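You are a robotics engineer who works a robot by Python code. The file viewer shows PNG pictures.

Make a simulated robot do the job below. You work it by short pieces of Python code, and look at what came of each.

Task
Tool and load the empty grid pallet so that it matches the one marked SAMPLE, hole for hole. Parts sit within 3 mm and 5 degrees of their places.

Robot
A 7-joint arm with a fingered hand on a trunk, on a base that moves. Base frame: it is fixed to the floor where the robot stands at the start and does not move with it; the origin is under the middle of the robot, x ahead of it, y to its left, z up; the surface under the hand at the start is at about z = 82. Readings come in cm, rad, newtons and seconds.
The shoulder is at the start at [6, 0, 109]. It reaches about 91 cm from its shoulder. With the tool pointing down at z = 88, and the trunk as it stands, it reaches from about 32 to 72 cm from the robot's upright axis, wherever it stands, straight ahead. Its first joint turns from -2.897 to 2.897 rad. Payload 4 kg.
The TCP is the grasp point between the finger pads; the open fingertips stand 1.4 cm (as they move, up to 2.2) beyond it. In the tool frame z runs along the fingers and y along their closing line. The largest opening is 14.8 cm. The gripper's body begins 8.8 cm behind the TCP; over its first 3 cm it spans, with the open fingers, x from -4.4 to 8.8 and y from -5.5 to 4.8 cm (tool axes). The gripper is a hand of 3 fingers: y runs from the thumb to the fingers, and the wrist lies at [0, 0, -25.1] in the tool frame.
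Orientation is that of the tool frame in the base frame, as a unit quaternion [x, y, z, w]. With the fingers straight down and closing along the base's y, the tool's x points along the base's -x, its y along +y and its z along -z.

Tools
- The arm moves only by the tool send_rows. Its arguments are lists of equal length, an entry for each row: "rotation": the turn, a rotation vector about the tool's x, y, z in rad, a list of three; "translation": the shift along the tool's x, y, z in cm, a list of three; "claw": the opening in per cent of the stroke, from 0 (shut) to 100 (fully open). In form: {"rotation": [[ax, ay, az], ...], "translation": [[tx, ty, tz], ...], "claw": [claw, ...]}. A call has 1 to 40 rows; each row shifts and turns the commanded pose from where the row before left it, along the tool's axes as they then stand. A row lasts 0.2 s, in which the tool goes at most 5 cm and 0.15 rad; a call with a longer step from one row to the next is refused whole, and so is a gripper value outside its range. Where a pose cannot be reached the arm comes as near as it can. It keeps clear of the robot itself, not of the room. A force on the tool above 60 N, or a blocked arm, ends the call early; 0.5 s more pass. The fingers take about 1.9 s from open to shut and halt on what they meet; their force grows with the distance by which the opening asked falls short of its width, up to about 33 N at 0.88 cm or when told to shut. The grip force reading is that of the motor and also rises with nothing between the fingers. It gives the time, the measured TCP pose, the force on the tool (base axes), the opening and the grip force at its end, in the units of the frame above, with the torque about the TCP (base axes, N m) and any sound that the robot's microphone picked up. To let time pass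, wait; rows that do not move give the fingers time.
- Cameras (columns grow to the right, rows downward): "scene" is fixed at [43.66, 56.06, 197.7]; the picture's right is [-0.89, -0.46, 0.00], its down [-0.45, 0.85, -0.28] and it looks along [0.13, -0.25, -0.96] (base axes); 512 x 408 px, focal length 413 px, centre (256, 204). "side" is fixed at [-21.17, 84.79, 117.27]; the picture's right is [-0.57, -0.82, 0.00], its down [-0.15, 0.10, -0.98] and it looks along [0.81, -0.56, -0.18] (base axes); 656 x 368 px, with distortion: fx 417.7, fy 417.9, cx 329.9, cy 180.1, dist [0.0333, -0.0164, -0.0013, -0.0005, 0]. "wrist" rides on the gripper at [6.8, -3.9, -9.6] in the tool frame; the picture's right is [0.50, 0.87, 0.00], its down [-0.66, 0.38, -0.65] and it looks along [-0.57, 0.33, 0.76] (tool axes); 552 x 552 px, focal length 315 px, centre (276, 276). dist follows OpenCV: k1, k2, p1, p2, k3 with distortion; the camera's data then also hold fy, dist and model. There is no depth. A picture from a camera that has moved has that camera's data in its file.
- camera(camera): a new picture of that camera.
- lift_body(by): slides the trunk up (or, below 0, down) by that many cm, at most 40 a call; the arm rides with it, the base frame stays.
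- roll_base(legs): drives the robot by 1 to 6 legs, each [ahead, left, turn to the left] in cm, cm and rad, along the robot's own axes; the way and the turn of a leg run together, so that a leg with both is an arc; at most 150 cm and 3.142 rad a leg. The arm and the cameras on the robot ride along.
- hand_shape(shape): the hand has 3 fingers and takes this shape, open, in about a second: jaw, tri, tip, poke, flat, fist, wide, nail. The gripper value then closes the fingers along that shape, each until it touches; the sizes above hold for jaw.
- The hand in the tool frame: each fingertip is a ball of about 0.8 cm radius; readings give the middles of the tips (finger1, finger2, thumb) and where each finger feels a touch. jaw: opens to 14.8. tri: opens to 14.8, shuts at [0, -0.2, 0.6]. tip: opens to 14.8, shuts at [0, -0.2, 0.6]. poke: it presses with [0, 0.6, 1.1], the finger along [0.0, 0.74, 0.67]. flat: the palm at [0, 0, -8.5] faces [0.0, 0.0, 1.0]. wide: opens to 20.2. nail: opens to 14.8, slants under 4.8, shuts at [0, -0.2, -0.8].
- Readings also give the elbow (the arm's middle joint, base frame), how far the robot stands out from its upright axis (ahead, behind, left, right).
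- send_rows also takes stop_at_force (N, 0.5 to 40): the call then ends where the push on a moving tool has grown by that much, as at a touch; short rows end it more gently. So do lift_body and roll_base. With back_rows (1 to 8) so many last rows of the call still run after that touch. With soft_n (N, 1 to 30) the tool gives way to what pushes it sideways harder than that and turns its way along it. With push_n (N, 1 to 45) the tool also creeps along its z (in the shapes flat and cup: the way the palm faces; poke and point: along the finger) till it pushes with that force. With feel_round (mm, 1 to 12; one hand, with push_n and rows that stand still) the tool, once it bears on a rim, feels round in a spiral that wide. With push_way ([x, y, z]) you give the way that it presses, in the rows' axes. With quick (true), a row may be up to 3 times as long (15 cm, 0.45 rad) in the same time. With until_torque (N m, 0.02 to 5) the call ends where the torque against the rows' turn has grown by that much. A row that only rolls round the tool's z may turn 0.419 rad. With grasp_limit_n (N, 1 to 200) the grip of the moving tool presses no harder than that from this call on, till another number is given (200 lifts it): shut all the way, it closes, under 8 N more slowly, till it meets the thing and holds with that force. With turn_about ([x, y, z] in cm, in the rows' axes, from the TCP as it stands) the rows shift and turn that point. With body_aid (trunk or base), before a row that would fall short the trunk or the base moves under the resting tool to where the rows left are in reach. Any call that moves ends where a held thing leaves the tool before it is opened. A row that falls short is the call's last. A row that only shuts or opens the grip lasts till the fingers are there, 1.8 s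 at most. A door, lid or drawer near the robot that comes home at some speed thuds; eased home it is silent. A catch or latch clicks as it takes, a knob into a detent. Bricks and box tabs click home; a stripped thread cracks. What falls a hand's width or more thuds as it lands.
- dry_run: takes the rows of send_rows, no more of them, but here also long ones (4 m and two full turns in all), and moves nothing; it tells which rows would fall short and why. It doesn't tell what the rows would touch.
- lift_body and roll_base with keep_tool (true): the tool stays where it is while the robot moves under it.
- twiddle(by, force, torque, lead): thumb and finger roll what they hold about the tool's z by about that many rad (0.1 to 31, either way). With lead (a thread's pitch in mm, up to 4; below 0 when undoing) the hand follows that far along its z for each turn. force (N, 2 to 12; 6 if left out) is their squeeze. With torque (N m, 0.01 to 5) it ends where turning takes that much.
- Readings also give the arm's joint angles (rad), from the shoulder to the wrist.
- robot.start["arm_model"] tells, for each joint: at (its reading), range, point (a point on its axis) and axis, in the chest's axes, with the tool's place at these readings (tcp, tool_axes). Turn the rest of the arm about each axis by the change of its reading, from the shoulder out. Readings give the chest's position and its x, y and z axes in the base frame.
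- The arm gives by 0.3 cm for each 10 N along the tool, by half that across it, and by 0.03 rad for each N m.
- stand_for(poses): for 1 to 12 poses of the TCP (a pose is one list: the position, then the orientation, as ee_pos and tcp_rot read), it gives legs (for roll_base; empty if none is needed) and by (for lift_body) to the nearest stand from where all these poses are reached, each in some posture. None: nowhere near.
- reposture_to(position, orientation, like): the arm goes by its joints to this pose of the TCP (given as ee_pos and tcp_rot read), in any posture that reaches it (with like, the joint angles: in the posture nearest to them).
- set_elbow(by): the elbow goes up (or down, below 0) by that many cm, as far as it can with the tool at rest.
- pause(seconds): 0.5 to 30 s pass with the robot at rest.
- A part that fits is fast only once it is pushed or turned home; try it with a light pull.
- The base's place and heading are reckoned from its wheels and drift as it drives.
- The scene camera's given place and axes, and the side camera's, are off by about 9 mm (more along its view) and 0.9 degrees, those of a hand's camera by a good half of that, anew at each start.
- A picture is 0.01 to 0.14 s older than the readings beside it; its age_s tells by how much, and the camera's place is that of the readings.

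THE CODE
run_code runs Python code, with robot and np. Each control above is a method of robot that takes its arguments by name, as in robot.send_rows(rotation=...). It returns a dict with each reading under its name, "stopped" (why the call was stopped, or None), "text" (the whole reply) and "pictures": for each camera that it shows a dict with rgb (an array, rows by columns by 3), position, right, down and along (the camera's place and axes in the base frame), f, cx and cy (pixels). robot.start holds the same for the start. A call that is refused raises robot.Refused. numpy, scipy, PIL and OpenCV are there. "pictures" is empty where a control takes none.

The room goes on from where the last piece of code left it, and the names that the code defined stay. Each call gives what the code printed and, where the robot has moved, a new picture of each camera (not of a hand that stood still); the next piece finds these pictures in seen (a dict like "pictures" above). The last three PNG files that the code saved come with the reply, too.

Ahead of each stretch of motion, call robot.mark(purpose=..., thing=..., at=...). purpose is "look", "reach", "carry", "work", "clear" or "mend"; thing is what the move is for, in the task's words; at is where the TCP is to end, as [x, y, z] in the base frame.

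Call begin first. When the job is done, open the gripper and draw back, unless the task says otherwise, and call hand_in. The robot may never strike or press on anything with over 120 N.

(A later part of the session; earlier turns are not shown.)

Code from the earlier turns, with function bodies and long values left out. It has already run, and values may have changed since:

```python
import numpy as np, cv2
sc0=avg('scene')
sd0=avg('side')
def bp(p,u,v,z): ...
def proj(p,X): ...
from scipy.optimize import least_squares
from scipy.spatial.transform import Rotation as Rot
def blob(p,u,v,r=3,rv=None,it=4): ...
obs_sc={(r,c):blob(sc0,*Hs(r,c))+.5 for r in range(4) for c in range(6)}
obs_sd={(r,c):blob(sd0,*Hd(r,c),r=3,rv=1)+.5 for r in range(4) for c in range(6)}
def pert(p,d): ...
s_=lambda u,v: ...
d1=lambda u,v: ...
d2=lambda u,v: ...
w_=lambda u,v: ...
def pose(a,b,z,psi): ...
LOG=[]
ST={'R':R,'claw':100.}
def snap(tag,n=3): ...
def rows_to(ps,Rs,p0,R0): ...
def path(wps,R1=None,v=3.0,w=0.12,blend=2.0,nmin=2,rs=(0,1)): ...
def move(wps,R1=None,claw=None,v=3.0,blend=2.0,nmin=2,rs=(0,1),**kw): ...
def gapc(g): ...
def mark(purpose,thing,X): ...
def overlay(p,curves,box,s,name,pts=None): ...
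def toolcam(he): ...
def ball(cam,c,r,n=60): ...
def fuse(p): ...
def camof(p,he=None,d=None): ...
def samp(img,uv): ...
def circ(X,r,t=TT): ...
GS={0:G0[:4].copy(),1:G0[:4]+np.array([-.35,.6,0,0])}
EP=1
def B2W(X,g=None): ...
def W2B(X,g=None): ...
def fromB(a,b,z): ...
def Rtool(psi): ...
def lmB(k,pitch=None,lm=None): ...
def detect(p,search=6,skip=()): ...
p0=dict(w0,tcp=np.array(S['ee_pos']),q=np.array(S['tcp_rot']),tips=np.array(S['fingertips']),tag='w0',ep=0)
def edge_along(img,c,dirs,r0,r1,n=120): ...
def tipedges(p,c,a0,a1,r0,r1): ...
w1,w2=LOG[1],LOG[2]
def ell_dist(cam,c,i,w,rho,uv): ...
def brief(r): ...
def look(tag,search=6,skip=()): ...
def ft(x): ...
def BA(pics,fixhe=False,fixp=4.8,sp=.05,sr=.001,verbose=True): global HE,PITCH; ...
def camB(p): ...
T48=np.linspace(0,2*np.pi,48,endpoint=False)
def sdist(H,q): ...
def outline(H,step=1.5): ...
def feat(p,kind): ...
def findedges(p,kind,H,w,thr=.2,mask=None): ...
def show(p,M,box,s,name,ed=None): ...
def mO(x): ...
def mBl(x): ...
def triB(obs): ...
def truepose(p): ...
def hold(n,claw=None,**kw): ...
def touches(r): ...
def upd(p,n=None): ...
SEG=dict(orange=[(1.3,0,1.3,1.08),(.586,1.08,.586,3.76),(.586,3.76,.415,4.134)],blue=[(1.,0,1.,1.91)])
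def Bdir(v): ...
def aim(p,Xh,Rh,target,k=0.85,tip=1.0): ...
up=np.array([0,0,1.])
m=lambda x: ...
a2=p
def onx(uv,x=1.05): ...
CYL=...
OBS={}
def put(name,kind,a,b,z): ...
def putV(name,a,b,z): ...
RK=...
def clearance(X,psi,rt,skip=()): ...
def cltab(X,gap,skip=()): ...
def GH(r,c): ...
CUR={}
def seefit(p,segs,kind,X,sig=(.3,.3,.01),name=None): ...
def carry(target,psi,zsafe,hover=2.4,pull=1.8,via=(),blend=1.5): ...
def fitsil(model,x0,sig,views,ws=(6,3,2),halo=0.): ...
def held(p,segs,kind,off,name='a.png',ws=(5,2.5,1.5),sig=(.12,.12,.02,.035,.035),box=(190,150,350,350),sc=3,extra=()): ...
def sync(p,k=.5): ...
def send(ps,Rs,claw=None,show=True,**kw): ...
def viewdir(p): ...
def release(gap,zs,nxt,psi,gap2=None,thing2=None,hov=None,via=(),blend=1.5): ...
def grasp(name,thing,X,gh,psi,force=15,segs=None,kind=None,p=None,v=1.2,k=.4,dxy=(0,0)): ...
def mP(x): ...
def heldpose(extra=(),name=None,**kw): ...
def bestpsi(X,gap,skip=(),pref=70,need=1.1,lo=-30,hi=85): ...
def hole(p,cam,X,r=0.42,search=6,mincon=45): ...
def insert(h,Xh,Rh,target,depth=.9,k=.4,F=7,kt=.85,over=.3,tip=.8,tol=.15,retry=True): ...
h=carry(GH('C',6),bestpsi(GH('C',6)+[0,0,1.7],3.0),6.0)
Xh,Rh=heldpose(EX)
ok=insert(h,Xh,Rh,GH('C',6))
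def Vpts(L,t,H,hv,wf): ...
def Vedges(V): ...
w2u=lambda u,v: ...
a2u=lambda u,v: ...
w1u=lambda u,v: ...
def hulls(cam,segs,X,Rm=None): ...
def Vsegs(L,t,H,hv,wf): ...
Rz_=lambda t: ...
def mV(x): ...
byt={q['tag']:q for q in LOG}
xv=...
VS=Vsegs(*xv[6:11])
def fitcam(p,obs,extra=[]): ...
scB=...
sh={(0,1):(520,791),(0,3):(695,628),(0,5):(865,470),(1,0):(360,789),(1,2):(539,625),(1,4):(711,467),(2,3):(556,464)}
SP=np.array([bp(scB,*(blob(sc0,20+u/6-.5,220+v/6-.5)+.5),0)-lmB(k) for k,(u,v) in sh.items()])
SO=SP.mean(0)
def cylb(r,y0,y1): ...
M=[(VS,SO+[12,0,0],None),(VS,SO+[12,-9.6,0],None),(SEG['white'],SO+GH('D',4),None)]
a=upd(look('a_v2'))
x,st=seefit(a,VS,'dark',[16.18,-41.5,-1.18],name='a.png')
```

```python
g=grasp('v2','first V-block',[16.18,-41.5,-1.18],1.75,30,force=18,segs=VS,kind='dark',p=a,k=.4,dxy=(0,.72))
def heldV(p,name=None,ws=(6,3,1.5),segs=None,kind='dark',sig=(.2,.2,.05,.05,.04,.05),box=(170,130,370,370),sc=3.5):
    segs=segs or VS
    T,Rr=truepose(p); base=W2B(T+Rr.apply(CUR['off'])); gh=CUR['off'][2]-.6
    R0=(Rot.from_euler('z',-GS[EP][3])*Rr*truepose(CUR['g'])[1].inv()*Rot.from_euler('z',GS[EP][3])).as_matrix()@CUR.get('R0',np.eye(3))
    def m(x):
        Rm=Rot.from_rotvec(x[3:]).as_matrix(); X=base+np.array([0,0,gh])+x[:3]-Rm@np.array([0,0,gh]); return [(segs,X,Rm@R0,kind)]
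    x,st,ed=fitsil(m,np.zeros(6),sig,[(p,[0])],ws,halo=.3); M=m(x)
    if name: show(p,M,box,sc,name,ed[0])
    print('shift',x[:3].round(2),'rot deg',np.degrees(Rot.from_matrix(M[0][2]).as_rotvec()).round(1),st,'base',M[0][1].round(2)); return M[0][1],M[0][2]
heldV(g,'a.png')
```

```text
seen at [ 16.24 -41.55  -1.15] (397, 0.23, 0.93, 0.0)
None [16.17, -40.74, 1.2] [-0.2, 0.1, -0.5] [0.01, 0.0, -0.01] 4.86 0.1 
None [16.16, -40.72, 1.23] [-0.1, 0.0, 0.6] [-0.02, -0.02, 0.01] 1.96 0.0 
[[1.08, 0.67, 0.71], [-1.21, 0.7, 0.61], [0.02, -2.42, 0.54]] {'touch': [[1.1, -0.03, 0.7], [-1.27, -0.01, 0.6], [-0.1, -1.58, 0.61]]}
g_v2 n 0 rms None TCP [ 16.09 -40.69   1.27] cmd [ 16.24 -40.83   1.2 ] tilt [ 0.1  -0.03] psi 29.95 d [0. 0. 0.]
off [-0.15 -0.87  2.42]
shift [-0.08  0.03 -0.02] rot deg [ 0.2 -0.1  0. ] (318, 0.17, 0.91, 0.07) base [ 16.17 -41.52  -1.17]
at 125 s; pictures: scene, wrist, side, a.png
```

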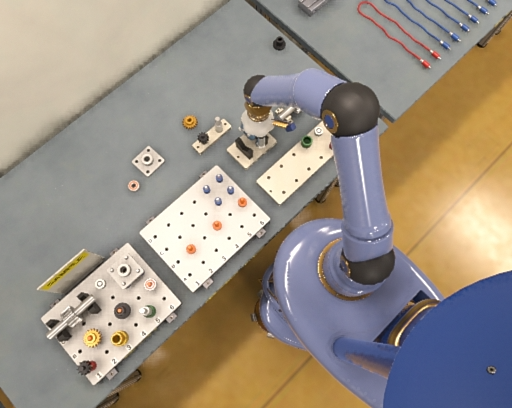

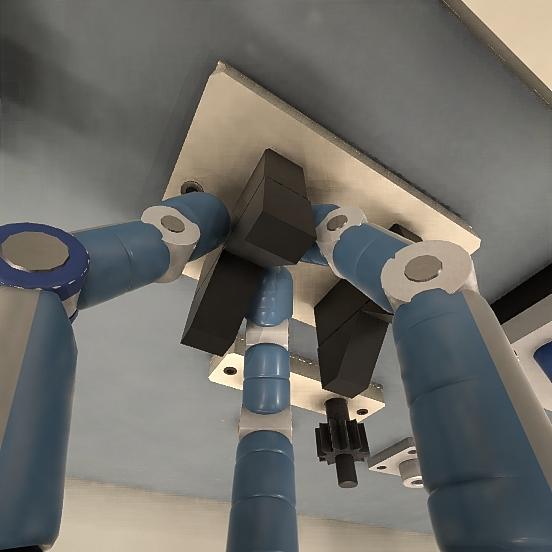

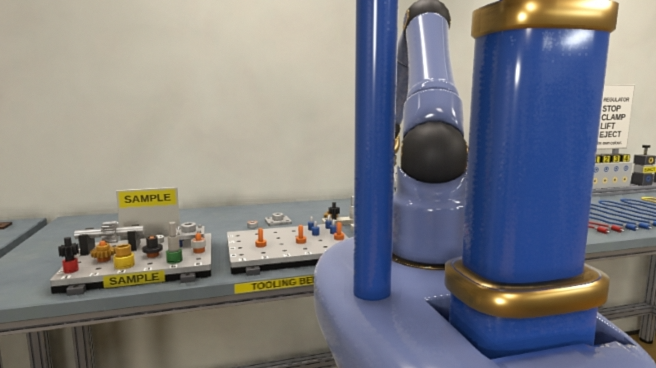

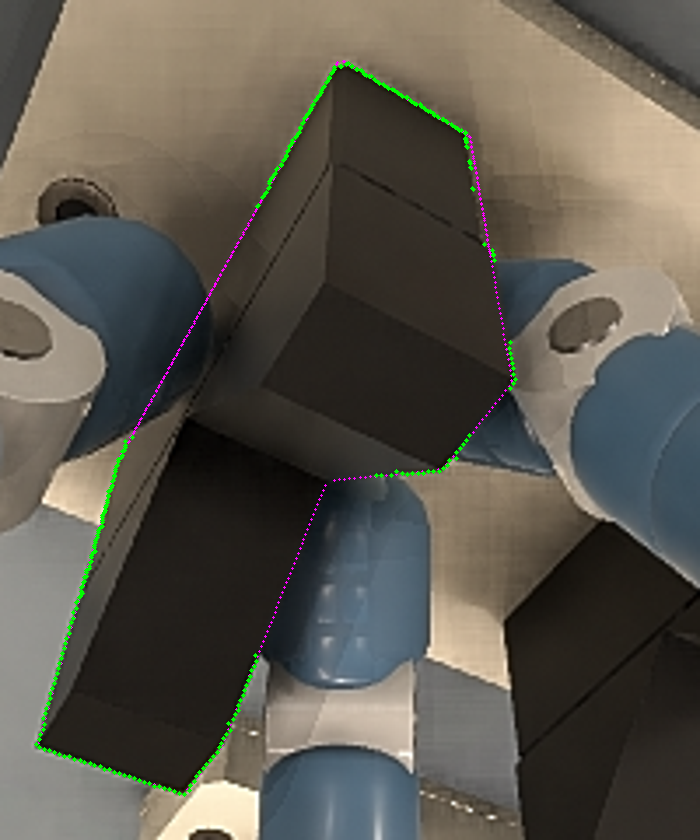

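```python
r=hold(4,0); print(r['fingertips'],touches(r),r.get('mean force'))
```

```text
None [16.12, -40.71, 1.18] [0.4, -0.4, 0.3] [0.0, 0.0, 0.01] 1.84 17.5 
[[0.62, 0.46, 0.39], [-0.41, 0.45, 0.52], [-0.01, -2.18, 0.57]] {'touch': [None, [-0.2, 0.21, 0.51], [-0.02, -1.66, 0.48]]} [0.54, 0.04, 0.08]
at 126 s; pictures: scene, wrist, side
```

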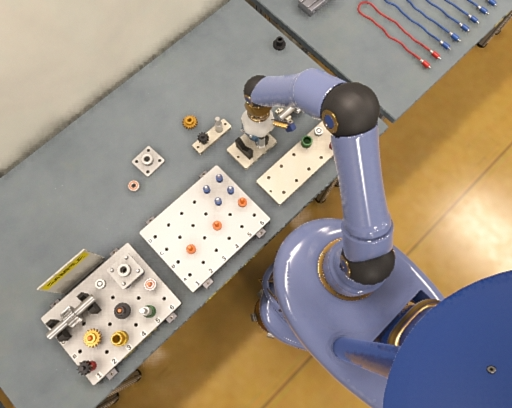

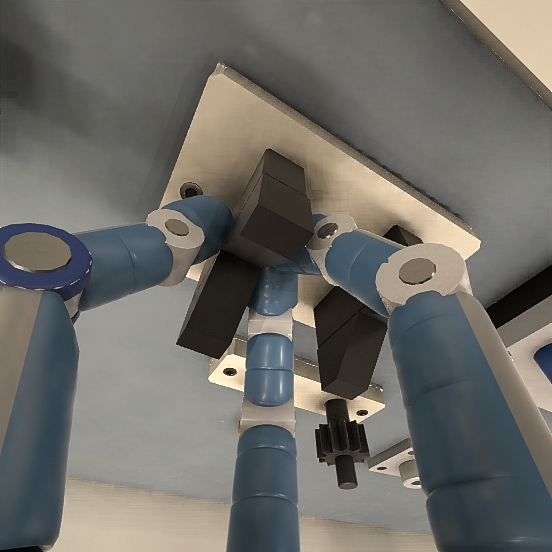

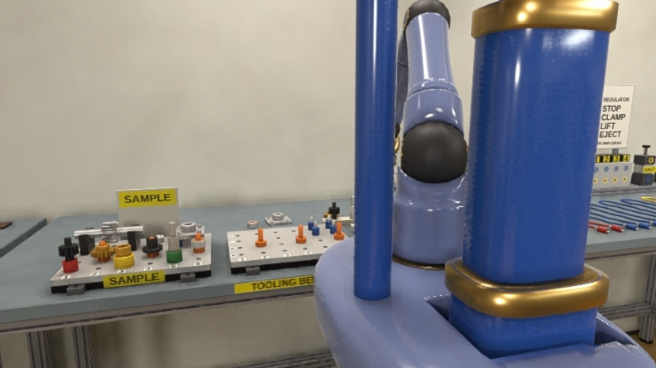

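```python
g=upd(look('g2_v2')); Xg,Rg=heldV(g); T,Rr=truepose(g); CUR['off']=Rr.inv().apply(B2W(Xg*[1,1,0]+[0,0,-1.18])-T); CUR['g']=g; print(CUR['off'].round(2))
mark('carry','first V-block',B2W([12,.8,2.4]))
r=move([ST['cp']+up*2.0],v=.9,stop_at_force=15); print(r['fingertips'],touches(r))
q=upd(look('l_v2')); Xl,Rl=heldV(q)
good=np.degrees(Rot.from_matrix(Rl).magnitude())<5 and Xl[2]>.4 and not r['stopped']
if good:
    h=carry([12,0,0],30,6.0,hover=2.2,pull=0)
    Xh,Rh=heldV(h,'a.png')
```

```text
g2_v2 n 0 rms None TCP [ 16.08 -40.68   1.24] cmd [ 16.18 -40.77   1.23] tilt [ 0.02 -0.06] psi 29.95 d [0. 0. 0.]
shift [-0.17 -0.04  0.15] rot deg [ 2.8 -2.3  0.5] (309, 0.18, 0.92, 0.03) base [ 16.14 -41.49  -1.04]
[-0.05 -0.81  2.42]
None [16.1, -40.76, 3.22] [0.5, 0.0, -0.6] [0.0, 0.02, 0.03] 1.84 18.1 
[[0.62, 0.46, 0.39], [-0.41, 0.45, 0.52], [-0.01, -2.18, 0.57]] {'touch': [None, [-0.15, 0.17, 0.42], [0.02, -1.69, 0.43]]}
l_v2 n 0 rms None TCP [ 16.04 -40.78   3.24] cmd [ 16.18 -40.77   3.23] tilt [ 0.1  -0.03] psi 30.01 d [0. 0. 0.]
shift [-0.07 -0.08  0.13] rot deg [ 3.1 -1.5  0.8] (354, 0.17, 0.89, -0.04) base [ 16.07 -41.57   0.95]
None [12.07, 0.13, 4.68] [-0.3, 0.6, -0.7] [0.02, -0.02, 0.01] 1.81 17.6 
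h_v2 n 4 rms 0.02 TCP [12.04  0.03  4.72] cmd [12.    0.    4.62] tilt [ 0.09 -0.06] psi 30.0 d [-0.03 -0.04  0.  ]
shift [-0.05 -0.08  0.12] rot deg [ 2.6 -0.7  0.7] (353, 0.15, 0.92, 0.02) base [12.07 -0.78  2.43]
at 132 s; pictures: scene, wrist, side, a.png
```

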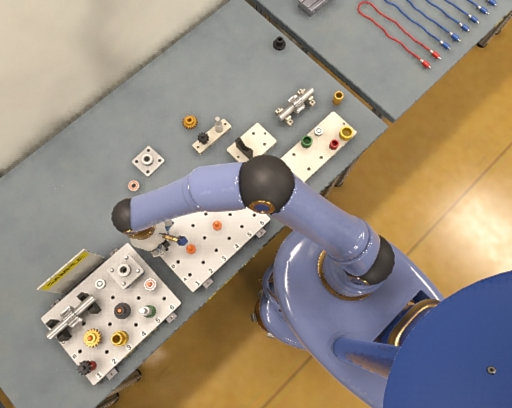

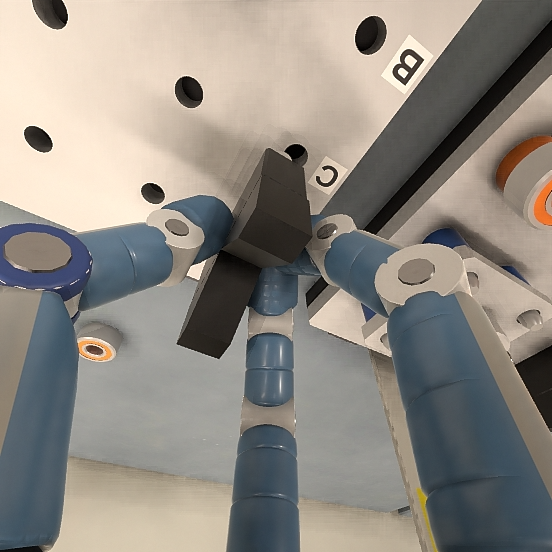

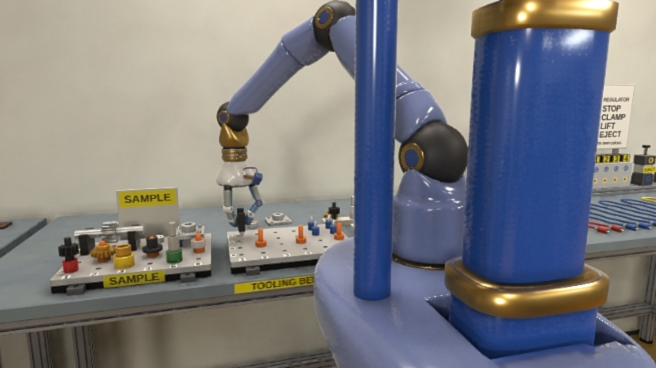

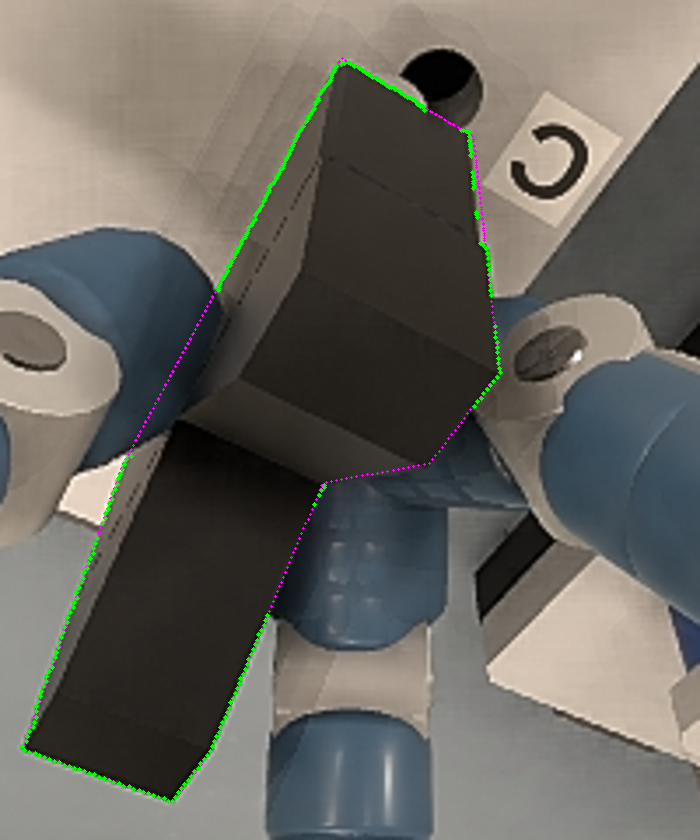

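```python
ok=insert(h,Xh+.05*viewdir(h),Rh,[12,0,0],kt=1.,over=.35); print(ok); heldV(CUR['i'],'a.png',sc=3)
```

```text
None [12.2, 0.81, 3.4] [-0.9, 0.4, -0.4] [0.02, 0.04, -0.01] 1.81 18.3 
p_v2 n 2 rms 0.05 TCP [12.08  0.75  3.49] cmd [12.01  0.91  3.6 ] tilt [-2.57  0.74] psi 29.38 d [-0.07 -0.01  0.04]
stopped in row 5: the force on the tool changed by as much a [12.05, 1.05, 2.3] [-0.5, -1.7, 2.6] [-0.01, 0.0, -0.01] 1.81 18.5 
i_v2 n 2 rms 0.05 TCP [11.96  0.98  2.27] cmd [12.01  0.91  2.3 ] tilt [-2.57  0.69] psi 29.45 d [-0.05 -0.02  0.01]
over seat by 0.02 xy err [-0.05  0.07]
True
shift [-0.05 -0.1   0.15] rot deg [-0.4 -0.5 -0.1] (336, 0.18, 0.92, 0.03) base [11.96  0.03  0.05]
at 135 s; pictures: scene, wrist, side, a.png
```

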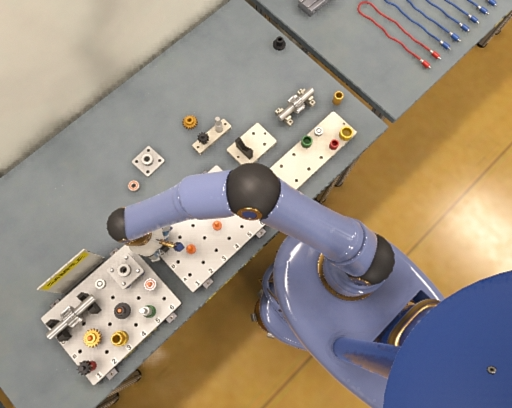

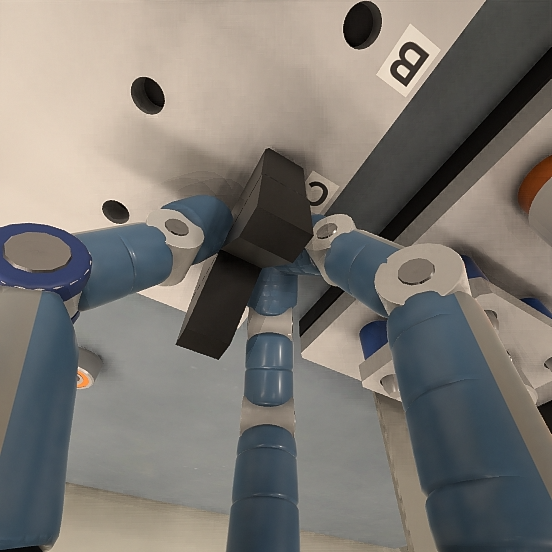

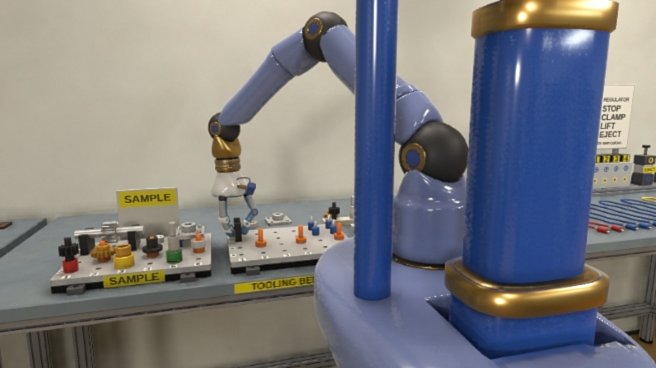

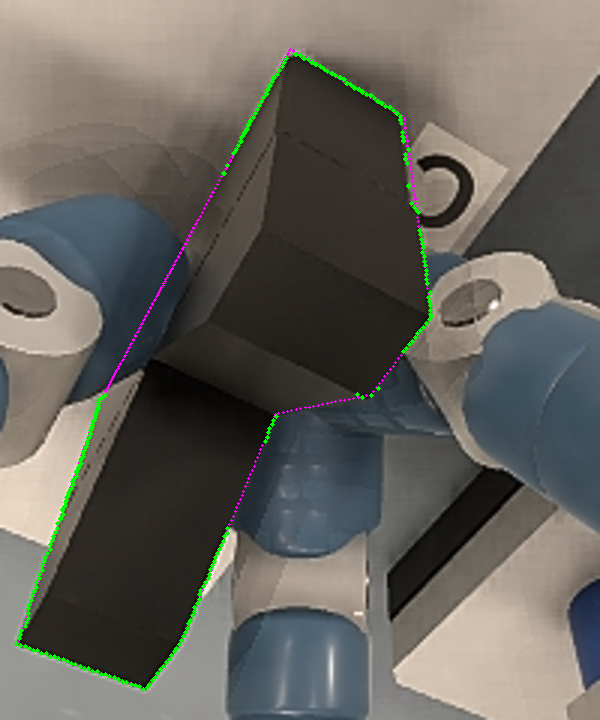

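```python
def carry(target,psi,zsafe,hover=2.4,pull=1.8,via=(),blend=1.5,v=3.2):
    off=CUR['off']; target=np.array(target,float); CUR['target']=target; c=W2B(ST['cp']); R1=Rtool(psi) if np.isscalar(psi) else psi
    Tg=B2W(target)-R1.apply(off); t=W2B(Tg)
    mark('carry',CUR['thing'],Tg)
    r=move([ST['cp']+up*pull],v=1.0,stop_at_force=15) if pull else None
    if r and r['stopped']: return None
    zs=zsafe+off[2]
    r=move([fromB(c[0],c[1],zs)]+[fromB(a,b,zs) for a,b in via]+[fromB(t[0],t[1],zs),Tg+up*hover],R1,v=v,blend=blend,rs=(.1,.92))
    h=upd(look('h_'+CUR['name'])); CUR['h']=h; return h
def close(force,n=6):
    r=hold(1,0,grasp_limit_n=force)
    for k in range(2):
        if r['finger_force']<.55*force: r=hold(3,0)
    print(r['fingertips'],touches(r)); return r
def grasp(name,thing,X,gh,psi,force=15,segs=None,kind=None,p=None,v=1.2,k=.4,dxy=(0,0),fit=True):
    p=p or upd(look('a_'+name)); X=np.array(X,float)
    if segs is not None and fit:
        x,st=seefit(p,segs,kind,X); print('seen at',x.round(2),st)
        if st[2]>.6 and np.linalg.norm(x[:2]-X[:2])<.35: X=x
    sync(p,k); Tg=B2W(X+[dxy[0],dxy[1],gh+.6]); mark('reach',thing,Tg)
    r=move([Tg],Rtool(psi),v=v,stop_at_force=5)
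    if r['stopped']: return None
    close(force)
    g=upd(look('g_'+name)); T,Rr=truepose(g); off=Rr.inv().apply(B2W(X)-T); print('off',off.round(2)); sync(g,.3)
    CUR.clear(); CUR.update(name=name,thing=thing,off=off,g=g,segs=segs,kind=kind,X=X); OBS.pop(name,None); return g
release(4.8,7.6,(16.2,-35.2,6.2),30,gap2=5.6,thing2='second V-block'); putV('v2',12,0,0)
g=grasp('v1','second V-block',[16.2,-35.5,-1.18],1.75,30,force=18,segs=VS,kind='dark',dxy=(0,.3))
heldV(g)
h=carry([12,-9.6,0],30,5.6,hover=2.2)
Xh,Rh=heldV(h,'a.png',sc=3)
```

```text
None [12.02, 1.04, 2.19] [0.1, -0.2, -0.2] [0.02, -0.01, 0.01] 4.91 0.1 
None [16.29, -35.04, 6.15] [-0.2, -0.1, -0.2] [0.01, 0.02, 0.02] 5.6 0.1 
a_v1 n 0 rms None TCP [ 16.28 -35.05   6.13] cmd [ 16.2 -35.2   6.2] tilt [-0.11 -0.22] psi 29.68 d [0. 0. 0.]
seen at [ 16.2  -35.47  -1.15] (388, 0.21, 0.89, 0.0)
None [16.08, -35.1, 1.09] [-0.3, 0.4, -0.5] [0.0, 0.0, 0.05] 5.6 0.0 
None [16.06, -35.08, 1.13] [-0.3, 1.6, -0.5] [0.0, 0.0, 0.01] 2.21 0.0 
None [16.06, -35.06, 1.11] [-0.5, 1.2, 0.5] [0.04, 0.02, 0.05] 1.81 18.0 
[[0.24, 0.68, 0.51], [-0.8, 0.66, 0.18], [-0.06, -1.99, 0.51]] {'touch': [[0.12, 0.3, 0.58], None, [-0.02, -1.48, 0.47]]}
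g_v1 n 0 rms None TCP [ 16.   -35.02   1.03] cmd [ 16.2  -35.17   1.2 ] tilt [-0.14 -0.1 ] psi 30.35 d [0. 0. 0.]
off [-0.2  -0.45  2.18]
shift [-0.03  0.04  0.07] rot deg [ 4.2 -5.6 -0.3] (156, 0.3, 0.8, 0.26) base [ 16.32 -35.32  -1.07]
None [16.13, -35.19, 2.79] [-0.6, -0.5, -1.8] [-0.03, -0.03, 0.0] 1.69 18.5 
None [11.81, -9.12, 4.31] [0.1, -0.6, 0.4] [0.02, -0.01, -0.01] 1.69 18.2 
h_v1 n 5 rms 0.04 TCP [11.7  -9.22  4.34] cmd [11.8  -9.15  4.38] tilt [0.1  0.15] psi 30.21 d [-0.06 -0.03  0.01]
shift [ 0.03 -0.1   0.01] rot deg [-1.7 -2.9 -2.5] (214, 0.19, 0.87, -0.04) base [12.01 -9.82  2.17]
at 151 s; pictures: scene, wrist, side, a.png
```

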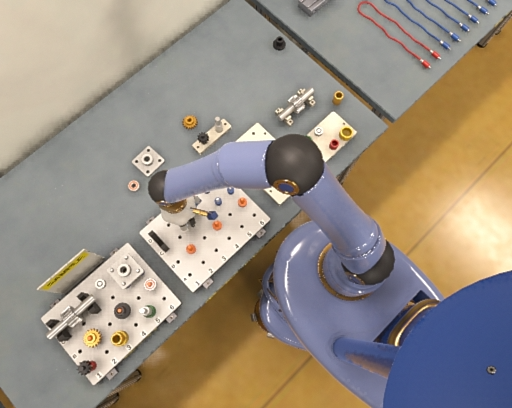

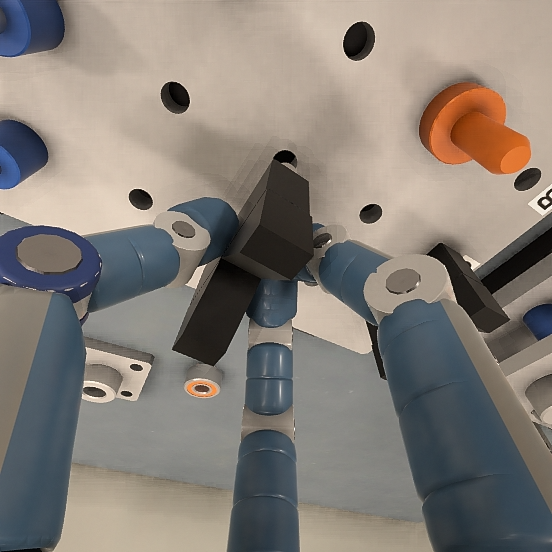

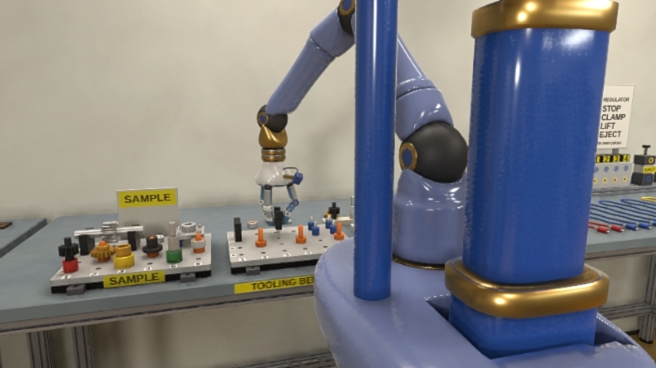

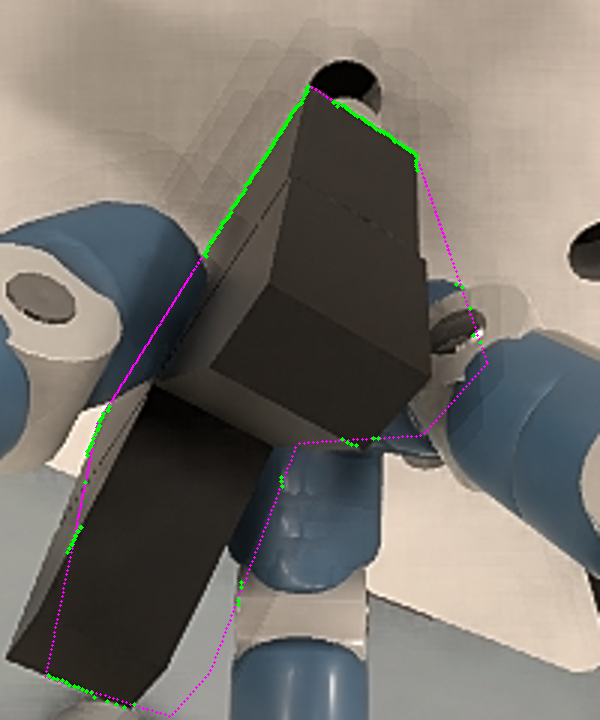

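```python
V=Vpts(*xv[6:11])
cor={(-1,-1,'b'):(311,87),(-1,1,'b'):(416,156),(-1,-1,'t'):(272,282),(-1,1,'t'):(431,372),(-1,-1,'i'):(211,365),(-1,1,'i'):(368,447),(1,-1,'t'):(7,659),(1,1,'t'):(133,707)}
cB=camB(h); U=np.array(list(cor.values()))/3+[170,130]; Q=np.array([V[k] for k in cor])
rr=least_squares(lambda x:(proj(cB,Q@Rot.from_rotvec(x[3:]).as_matrix().T+x[:3])-U).ravel(),np.r_[12,-9.6,2.2,0,0,0]); print(rr.x[:3].round(2),np.degrees(rr.x[3:]).round(1),np.abs(rr.fun).max().round(2))
def refit(p,X,Rm,segs=None,kind='dark',name=None,ws=(3,2,1.5),box=(170,130,370,370),sc=3):
    segs=segs or VS
    m=lambda x:[(segs,X+x[:3],Rot.from_rotvec(x[3:]).as_matrix()@Rm,kind)]
    x,st,ed=fitsil(m,np.zeros(6),[.2,.2,.2,.05,.05,.05],[(p,[0])],ws,halo=.2); M=m(x)
    if name: show(p,M,box,sc,name,ed[0])
    print('base',M[0][1].round(2),'rot',np.degrees(Rot.from_matrix(M[0][2]).as_rotvec()).round(1),st); return M[0][1],M[0][2]
Xh,Rh=refit(h,rr.x[:3],Rot.from_rotvec(rr.x[3:]).as_matrix(),name='a.png')
```

```text
[11.97 -9.82  2.19] [ 3.8  0.5 -1.8] 1.11
base [11.93 -9.82  2.23] rot [ 4.   0.6 -2. ] (358, 0.17, 0.92, -0.05)
at 151 s; pictures: a.png
```

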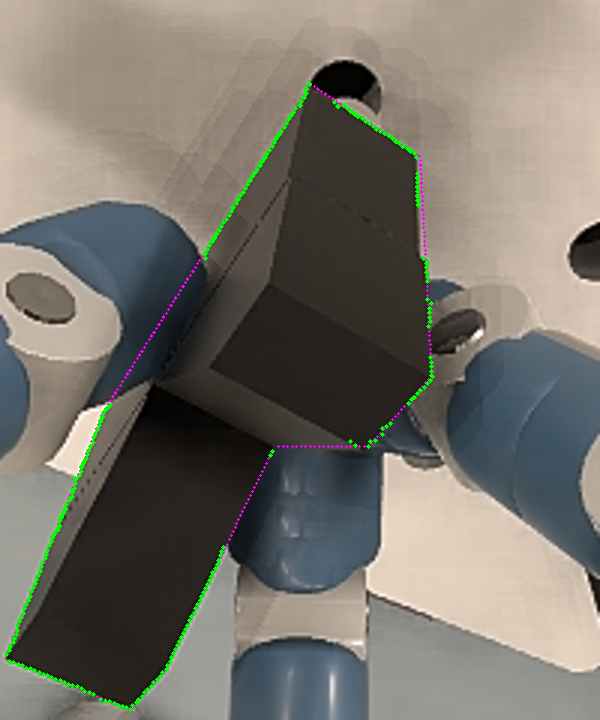

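```python
def moved(p0_,p1_,X,Rm):
    "piece pose at picture p1_, if rigid in the hand since p0_"
    T0,R0=truepose(p0_); T1,R1=truepose(p1_); dR=R1*R0.inv(); Rz=Rot.from_euler('z',GS[EP][3])
    return W2B(T1+dR.apply(B2W(X)-T0)),(Rz.inv()*dR*Rz).as_matrix()@Rm
ok=insert(h,Xh+.05*viewdir(h),Rh,[12,-9.6,0],kt=1.,over=.35); print(ok)
Xi,Ri=refit(CUR['i'],*moved(h,CUR['i'],Xh,Rh),ws=(5,3,1.5))
print(cltab([5.41,-55.8,.4],3.8,['white'])); putV('v1',12,-9.6,0); print(cltab(GH('D',4)+[0,0,1.6],3.5))
```

```text
None [11.78, -8.89, 3.24] [1.5, 0.9, -1.6] [0.02, 0.0, 0.01] 1.71 17.9 
p_v1 n 5 rms 0.03 TCP [11.7  -8.91  3.25] cmd [11.72 -8.86  3.41] tilt [-4.01 -0.54] psi 31.94 d [-0.03  0.04 -0.02]
stopped in row 5: the force on the tool changed by as much a [11.84, -8.8, 2.02] [0.0, -0.9, 1.3] [0.0, 0.0, 0.0] 1.7 17.9 
i_v1 n 4 rms 0.04 TCP [11.74 -8.82  2.05] cmd [11.72 -8.86  2.02] tilt [-4.11 -0.58] psi 31.98 d [-0.01 -0.03 -0.05]
over seat by -0.01 xy err [0.01 0.04]
True
base [12.02 -9.6   0.03] rot [-0.2 -0.6 -0.2] (356, 0.19, 0.94, -0.08)
{-30: -0.8, -20: -0.7, -10: -0.3, 0: 0.2, 10: 0.7, 20: 1.3, 30: 1.2, 40: 0.8, 50: 0.5, 60: 0.2, 70: -0.3, 80: -0.7, 90: -0.8}
{-30: -1.3, -20: -1.3, -10: -1.0, 0: -0.4, 10: -0.1, 20: -0.4, 30: -0.7, 40: -0.4, 50: 0.1, 60: 0.1, 70: -0.7, 80: -1.3, 90: -1.3}
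at 154 s; pictures: scene, wrist, side
```

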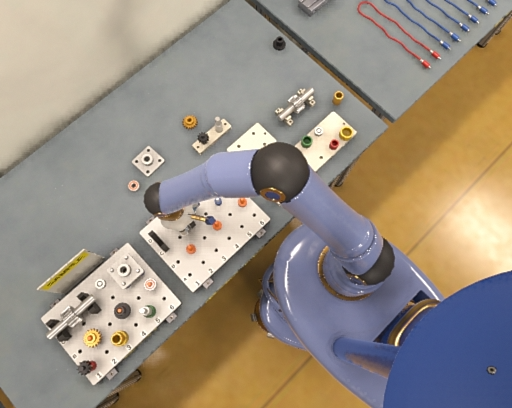

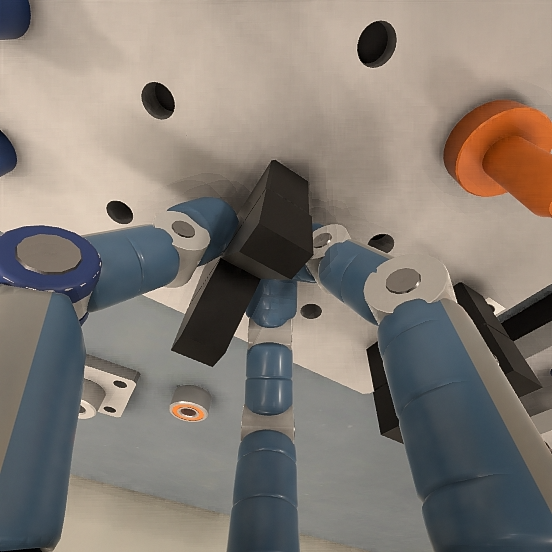

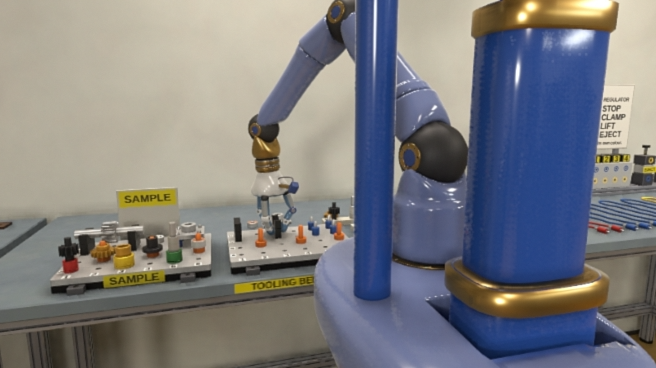

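```python
release(5.4,7.6,(5.41,-55.8,4.0),25,gap2=3.9,thing2='white plug')
a=upd(look('a_white'))
for k in('green','red'): print(k,seefit(a,SEG[k],k,[*RK[k],-1.18]))
RING=lambda r:[(r,1.38,r,1.385)]
x,st=seefit(a,RING(.72),'dark',[5.41,-55.8,-1.18],name='a.png'); print(x.round(2),st)
```

```text
None [11.92, -8.93, 2.03] [0.1, -0.1, -0.2] [0.0, -0.01, 0.0] 5.35 0.1 
None [5.5, -55.8, 3.94] [0.0, 0.3, -0.4] [0.01, 0.0, 0.02] 3.96 0.0 
a_white n 0 rms None TCP [  5.34 -55.82   4.02] cmd [  5.41 -55.8    4.  ] tilt [-0.02 -0.06] psi 25.04 d [0. 0. 0.]
green (array([  5.55046047, -50.45517245,  -1.1783634 ]), (71, 0.17, 0.94, 0.0))
red (array([ -0.78444064, -55.74728473,  -1.17954253]), (193, 0.24, 0.94, 0.0))
[  5.4  -55.82  -1.18] (29, 0.29, 0.76, 0.0)
at 161 s; pictures: scene, wrist, side, a.png
```

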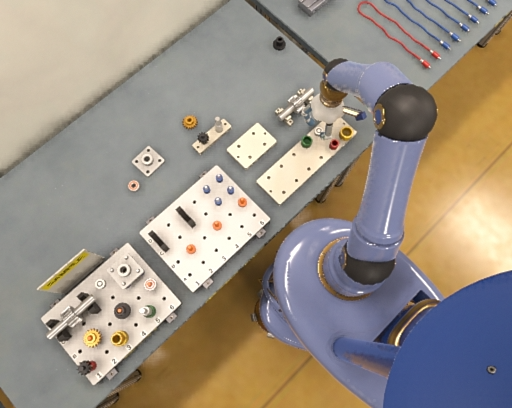

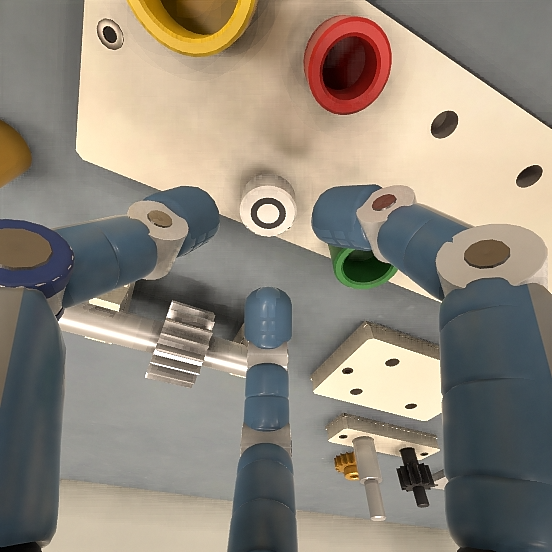

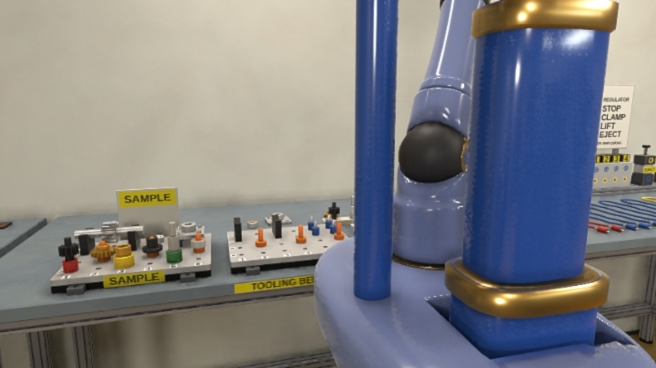

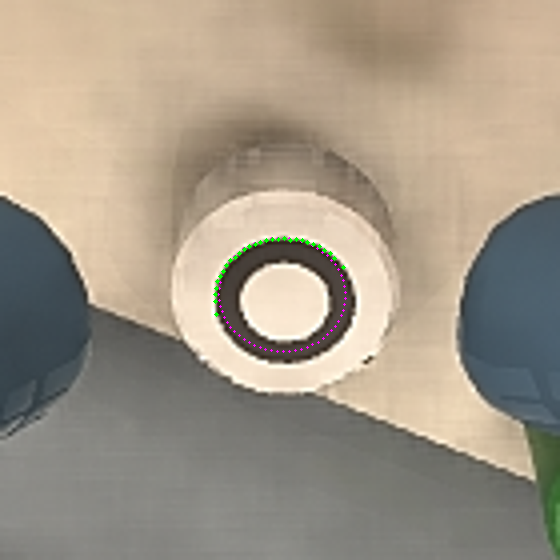

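```python
WR=RING(.785)
g=grasp('white','white plug',[5.41,-55.8,-1.18],1.0,25,force=15,segs=WR,kind='dark',p=a,v=1.)
if g:
    h=carry(GH('D',4),57,5.8,hover=2.6,blend=1.0)
    Xh,Rh=heldpose(name='a.png',sig=(.12,.12,.02,.015,.015),sc=4)
```

```text
seen at [  5.46 -55.76  -1.18] (69, 0.26, 1.0, 0.0)
None [5.47, -55.7, 0.47] [0.0, 0.4, -0.3] [0.01, -0.02, 0.0] 3.96 0.2 
None [5.44, -55.73, 0.46] [-1.9, -1.6, 0.2] [-0.03, 0.02, 0.02] 2.19 15.5 
[[1.6, 0.93, 0.65], [-1.59, 0.84, 0.6], [-0.03, -1.78, 0.59]] {'touch': [[1.07, 0.7, 0.65], [-1.18, 0.54, 0.59], [-0.09, -1.41, 0.66]]}
g_white n 0 rms None TCP [  5.45 -55.71   0.46] cmd [  5.46 -55.76   0.42] tilt [-0.01 -0.17] psi 25.1 d [0. 0. 0.]
off [-0.01 -0.04  1.64]
None [5.48, -55.46, 2.26] [0.3, -0.3, 0.9] [-0.05, 0.0, 0.02] 2.17 15.0 
None [14.39, -14.34, 4.16] [0.5, -0.5, 0.1] [0.0, 0.0, 0.0] 2.18 15.1 
h_white n 3 rms 0.03 TCP [ 14.43 -14.35   4.32] cmd [ 14.38 -14.36   4.24] tilt [ 0.08 -0.24] psi 56.81 d [0.06 0.03 0.01]
held shift [-0.05  0.07  0.  ] tilt deg [-0.9  0. ] (81, 0.08, 1.0, 0.23) base [  5.41 -55.7   -1.17]
held shift [-0.01  0.06  0.  ] tilt deg [0.2 0.3] (81, 0.06, 1.0, 0.36) base [ 14.44 -14.32   2.68]
at 170 s; pictures: scene, wrist, side, a.png
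```

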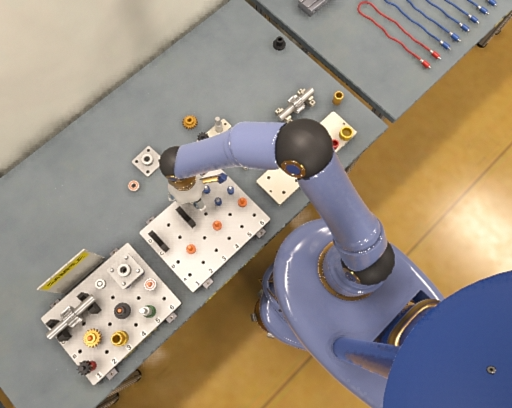

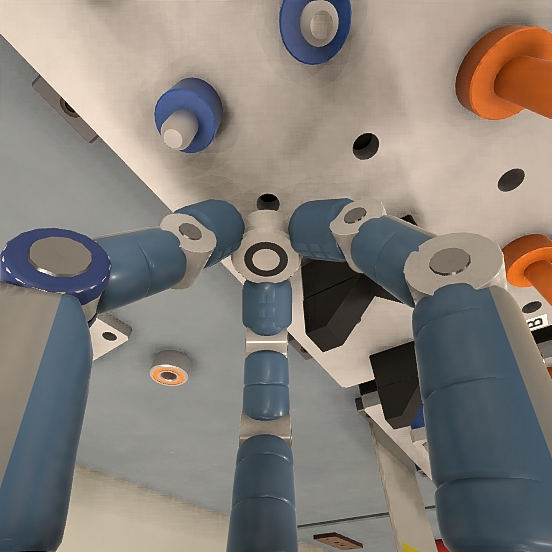

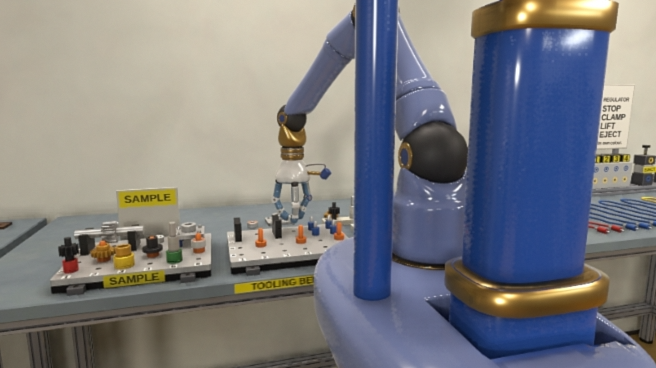

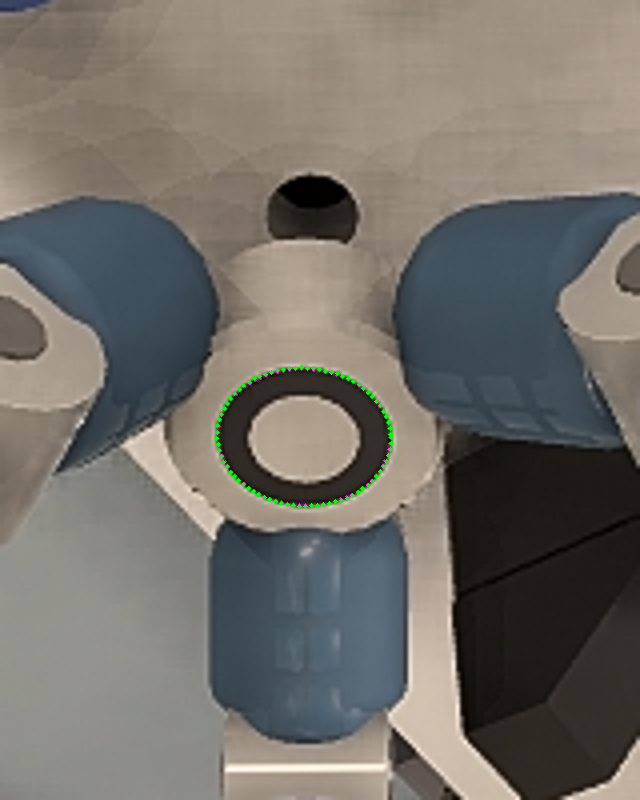

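```python
ok=insert(h,Xh,Rh,GH('D',4),F=6); print(ok)
if ok:
    ps_=bestpsi([-.79,-55.8,.8],3.9,['red'],pref=50); print(cltab([-.79,-55.8,.8],3.9,['red']))
    release(3.1,7.4,(-.79,-55.8,4.6),ps_,gap2=3.9,thing2='red cup',blend=1.0)
    a=upd(look('a_red'))
    for k in('green','red','yellow'):
        m=lambda x:[([(x[2],0,x[2],x[3])],np.array([x[0],x[1],-1.18]),None,k)]
        x,st,ed=fitsil(m,[*RK[k],SEG[k][0][0],2.2],[.1,.1,.1,.1],[(q,[0]) for q in ([a,byt['a_o3'],w1] if k=='green' else [a,p0,w1])],(3,2,1.5)); print(k,x.round(2),st)
```

```text
None [14.36, -14.29, 3.11] [-0.5, 0.1, -0.4] [0.01, -0.02, -0.03] 2.18 14.8 
p_white n 2 rms 0.02 TCP [ 14.36 -14.46   3.1 ] cmd [ 14.38 -14.43   2.99] tilt [-0.3  -0.48] psi 56.92 d [-0.06 -0.09 -0.  ]
None [14.46, -14.38, 1.62] [-1.4, 0.3, 2.4] [-0.01, 0.0, 0.02] 2.18 14.7 
i_white n 1 rms 0.01 TCP [ 14.39 -14.41   1.58] cmd [ 14.38 -14.43   1.34] tilt [-0.42 -0.52] psi 56.97 d [-0.04 -0.06 -0.03]
over seat by -0.05 xy err [0.02 0.03]
True
psi 85 clear 1.11
{-30: 1.4, -20: 0.8, -10: 0.3, 0: -0.2, 10: -0.7, 20: -1.0, 30: -1.1, 40: -1.0, 50: -0.7, 60: -0.2, 70: 0.3, 80: 0.8, 90: 1.4}
None [14.45, -14.41, 1.56] [0.7, 0.2, 1.2] [0.04, 0.01, -0.01] 3.1 0.2 
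None [-0.85, -55.82, 4.64] [-1.1, 0.1, 0.2] [0.0, 0.01, 0.0] 3.97 0.0 
a_red n 0 rms None TCP [ -0.8  -55.72   4.72] cmd [ -0.79 -55.8    4.6 ] tilt [ 0.26 -0.17] psi 85.03 d [0. 0. 0.]
green [  5.41 -50.58   1.6    2.3 ] (366, 0.25, 0.93, 0.0)
red [ -0.8  -55.77   1.3    2.27] (273, 0.2, 0.95, 0.0)
yellow [ -0.81 -60.99   1.89   2.28] (338, 0.18, 0.97, 0.0)
at 179 s; pictures: scene, wrist, side
```

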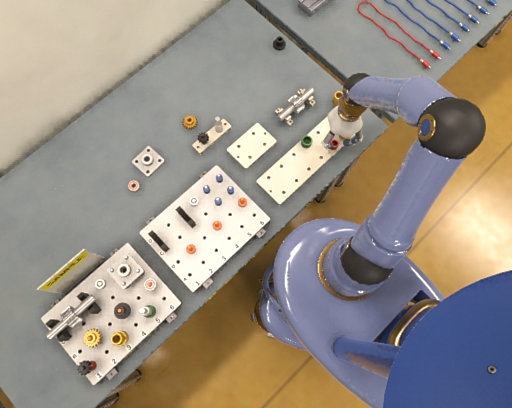

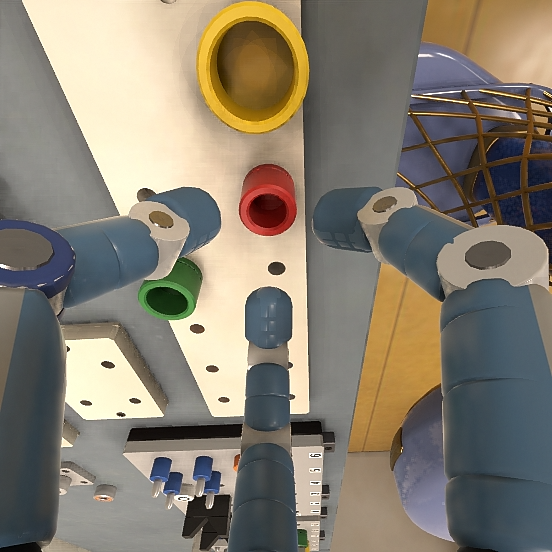

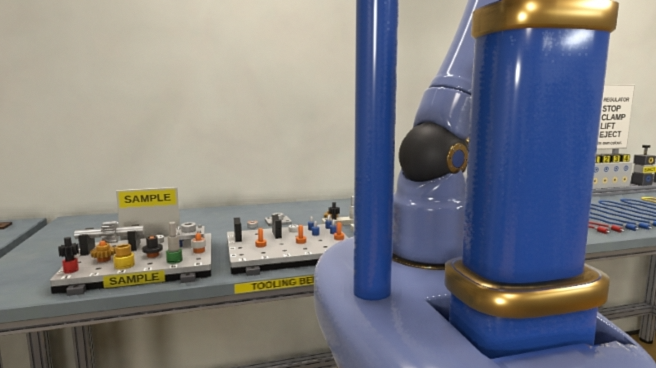

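```python
SEG.update(green=[(1.6,0,1.6,2.29)],red=[(1.3,0,1.3,2.29)],yellow=[(1.9,0,1.9,2.29)]); CYL.update(yellow=[(1.9,2.3)],green=[(1.6,2.3)],red=[(1.3,2.3)]); put('yellow','yellow',*RK['yellow'],-1.18)
g=grasp('red','red cup',[-.79,-55.8,-1.18],1.4,85,force=15,segs=SEG['red'],kind='red',p=a)
print(cltab(GH('A',1)+[0,0,2],3.8))
if g:
    h=carry(GH('A',1),bestpsi(GH('A',1)+[0,0,2],3.8,pref=60),5.0)
    Xh,Rh=heldpose(name='a.png')
    ok=insert(h,Xh,Rh,GH('A',1)); print(ok)
    if ok:
        print(cltab([-.79,-61,.8],5.1,['yellow'])); print(cltab(GH('A',3)+[0,0,2],4.6))
```

```text
seen at [ -0.8  -55.77  -1.19] (139, 0.18, 0.99, 0.0)
None [-0.73, -55.84, 0.87] [-0.2, 0.3, 1.2] [-0.01, 0.01, -0.01] 3.97 0.1 
None [-0.73, -55.83, 0.89] [-0.6, 0.2, -0.9] [-0.04, 0.02, -0.01] 2.17 10.1 
[[1.58, 0.89, 0.65], [-1.75, 0.99, 0.54], [-0.01, -2.01, 0.62]] {'touch': [[1.08, 0.53, 0.59], [-1.18, 0.69, 0.56], [0.03, -1.32, 0.64]]}
g_red n 0 rms None TCP [ -0.81 -55.83   0.84] cmd [ -0.8  -55.77   0.81] tilt [-0.08  0.18] psi 85.08 d [0. 0. 0.]
off [-0.07  0.03  2.03]
{-30: 1.0, -20: 1.6, -10: 2.4, 0: 2.2, 10: 2.4, 20: 2.9, 30: 2.8, 40: 2.4, 50: 1.6, 60: 1.0, 70: 0.7, 80: 0.7, 90: 1.0}
psi 55 clear 1.32
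None [-0.92, -55.91, 2.64] [-0.3, -0.2, -0.6] [0.01, 0.0, 0.0] 2.28 10.9 
None [-0.06, -0.03, 4.05] [1.1, 0.1, 0.6] [-0.01, 0.02, 0.0] 2.28 10.6 
h_red n 1 rms 0.01 TCP [-0.1  -0.05  4.06] cmd [-0.05 -0.06  4.43] tilt [-0.25  0.12] psi 55.31 d [-0.02 -0.06 -0.  ]
held shift [0.02 0.06 0.  ] tilt deg [ 0.1 -0.3] (134, 0.12, 0.97, -0.03) base [ -0.77 -55.71  -1.19]
held shift [0.   0.07 0.  ] tilt deg [ 0.7 -0.3] (103, 0.11, 0.92, 0.37) base [-0.03  0.09  2.04]
None [-0.03, -0.27, 3.22] [0.4, -0.7, 0.3] [-0.04, 0.0, 0.01] 2.28 10.4 
p_red n 1 rms 0.0 TCP [-0.06 -0.22  3.25] cmd [-0.03 -0.09  3.38] tilt [-0.34  0.54] psi 55.33 d [ 0.01 -0.04  0.01]
None [0.14, -0.08, 1.8] [1.5, 0.0, 2.9] [0.0, 0.0, -0.03] 2.25 14.5 
i_red n 1 rms 0.0 TCP [ 0.04 -0.08  1.84] cmd [-0.03 -0.09  1.73] tilt [-0.33  0.53] psi 55.31 d [-0.02  0.05 -0.01]
over seat by -0.19 xy err [0.07 0.01]
True
{-30: 5.2, -20: 5.5, -10: 6.0, 0: 6.7, 10: 7.2, 20: 6.5, 30: 5.8, 40: 5.3, 50: 5.0, 60: 4.9, 70: 5.0, 80: 5.2, 90: 5.2}
{-30: 0.8, -20: 1.5, -10: 2.2, 0: 2.0, 10: 2.2, 20: 1.5, 30: 0.8, 40: 0.4, 50: 0.4, 60: 0.8, 70: 0.4, 80: 0.4, 90: 0.8}
at 192 s; pictures: scene, wrist, side, a.png
```

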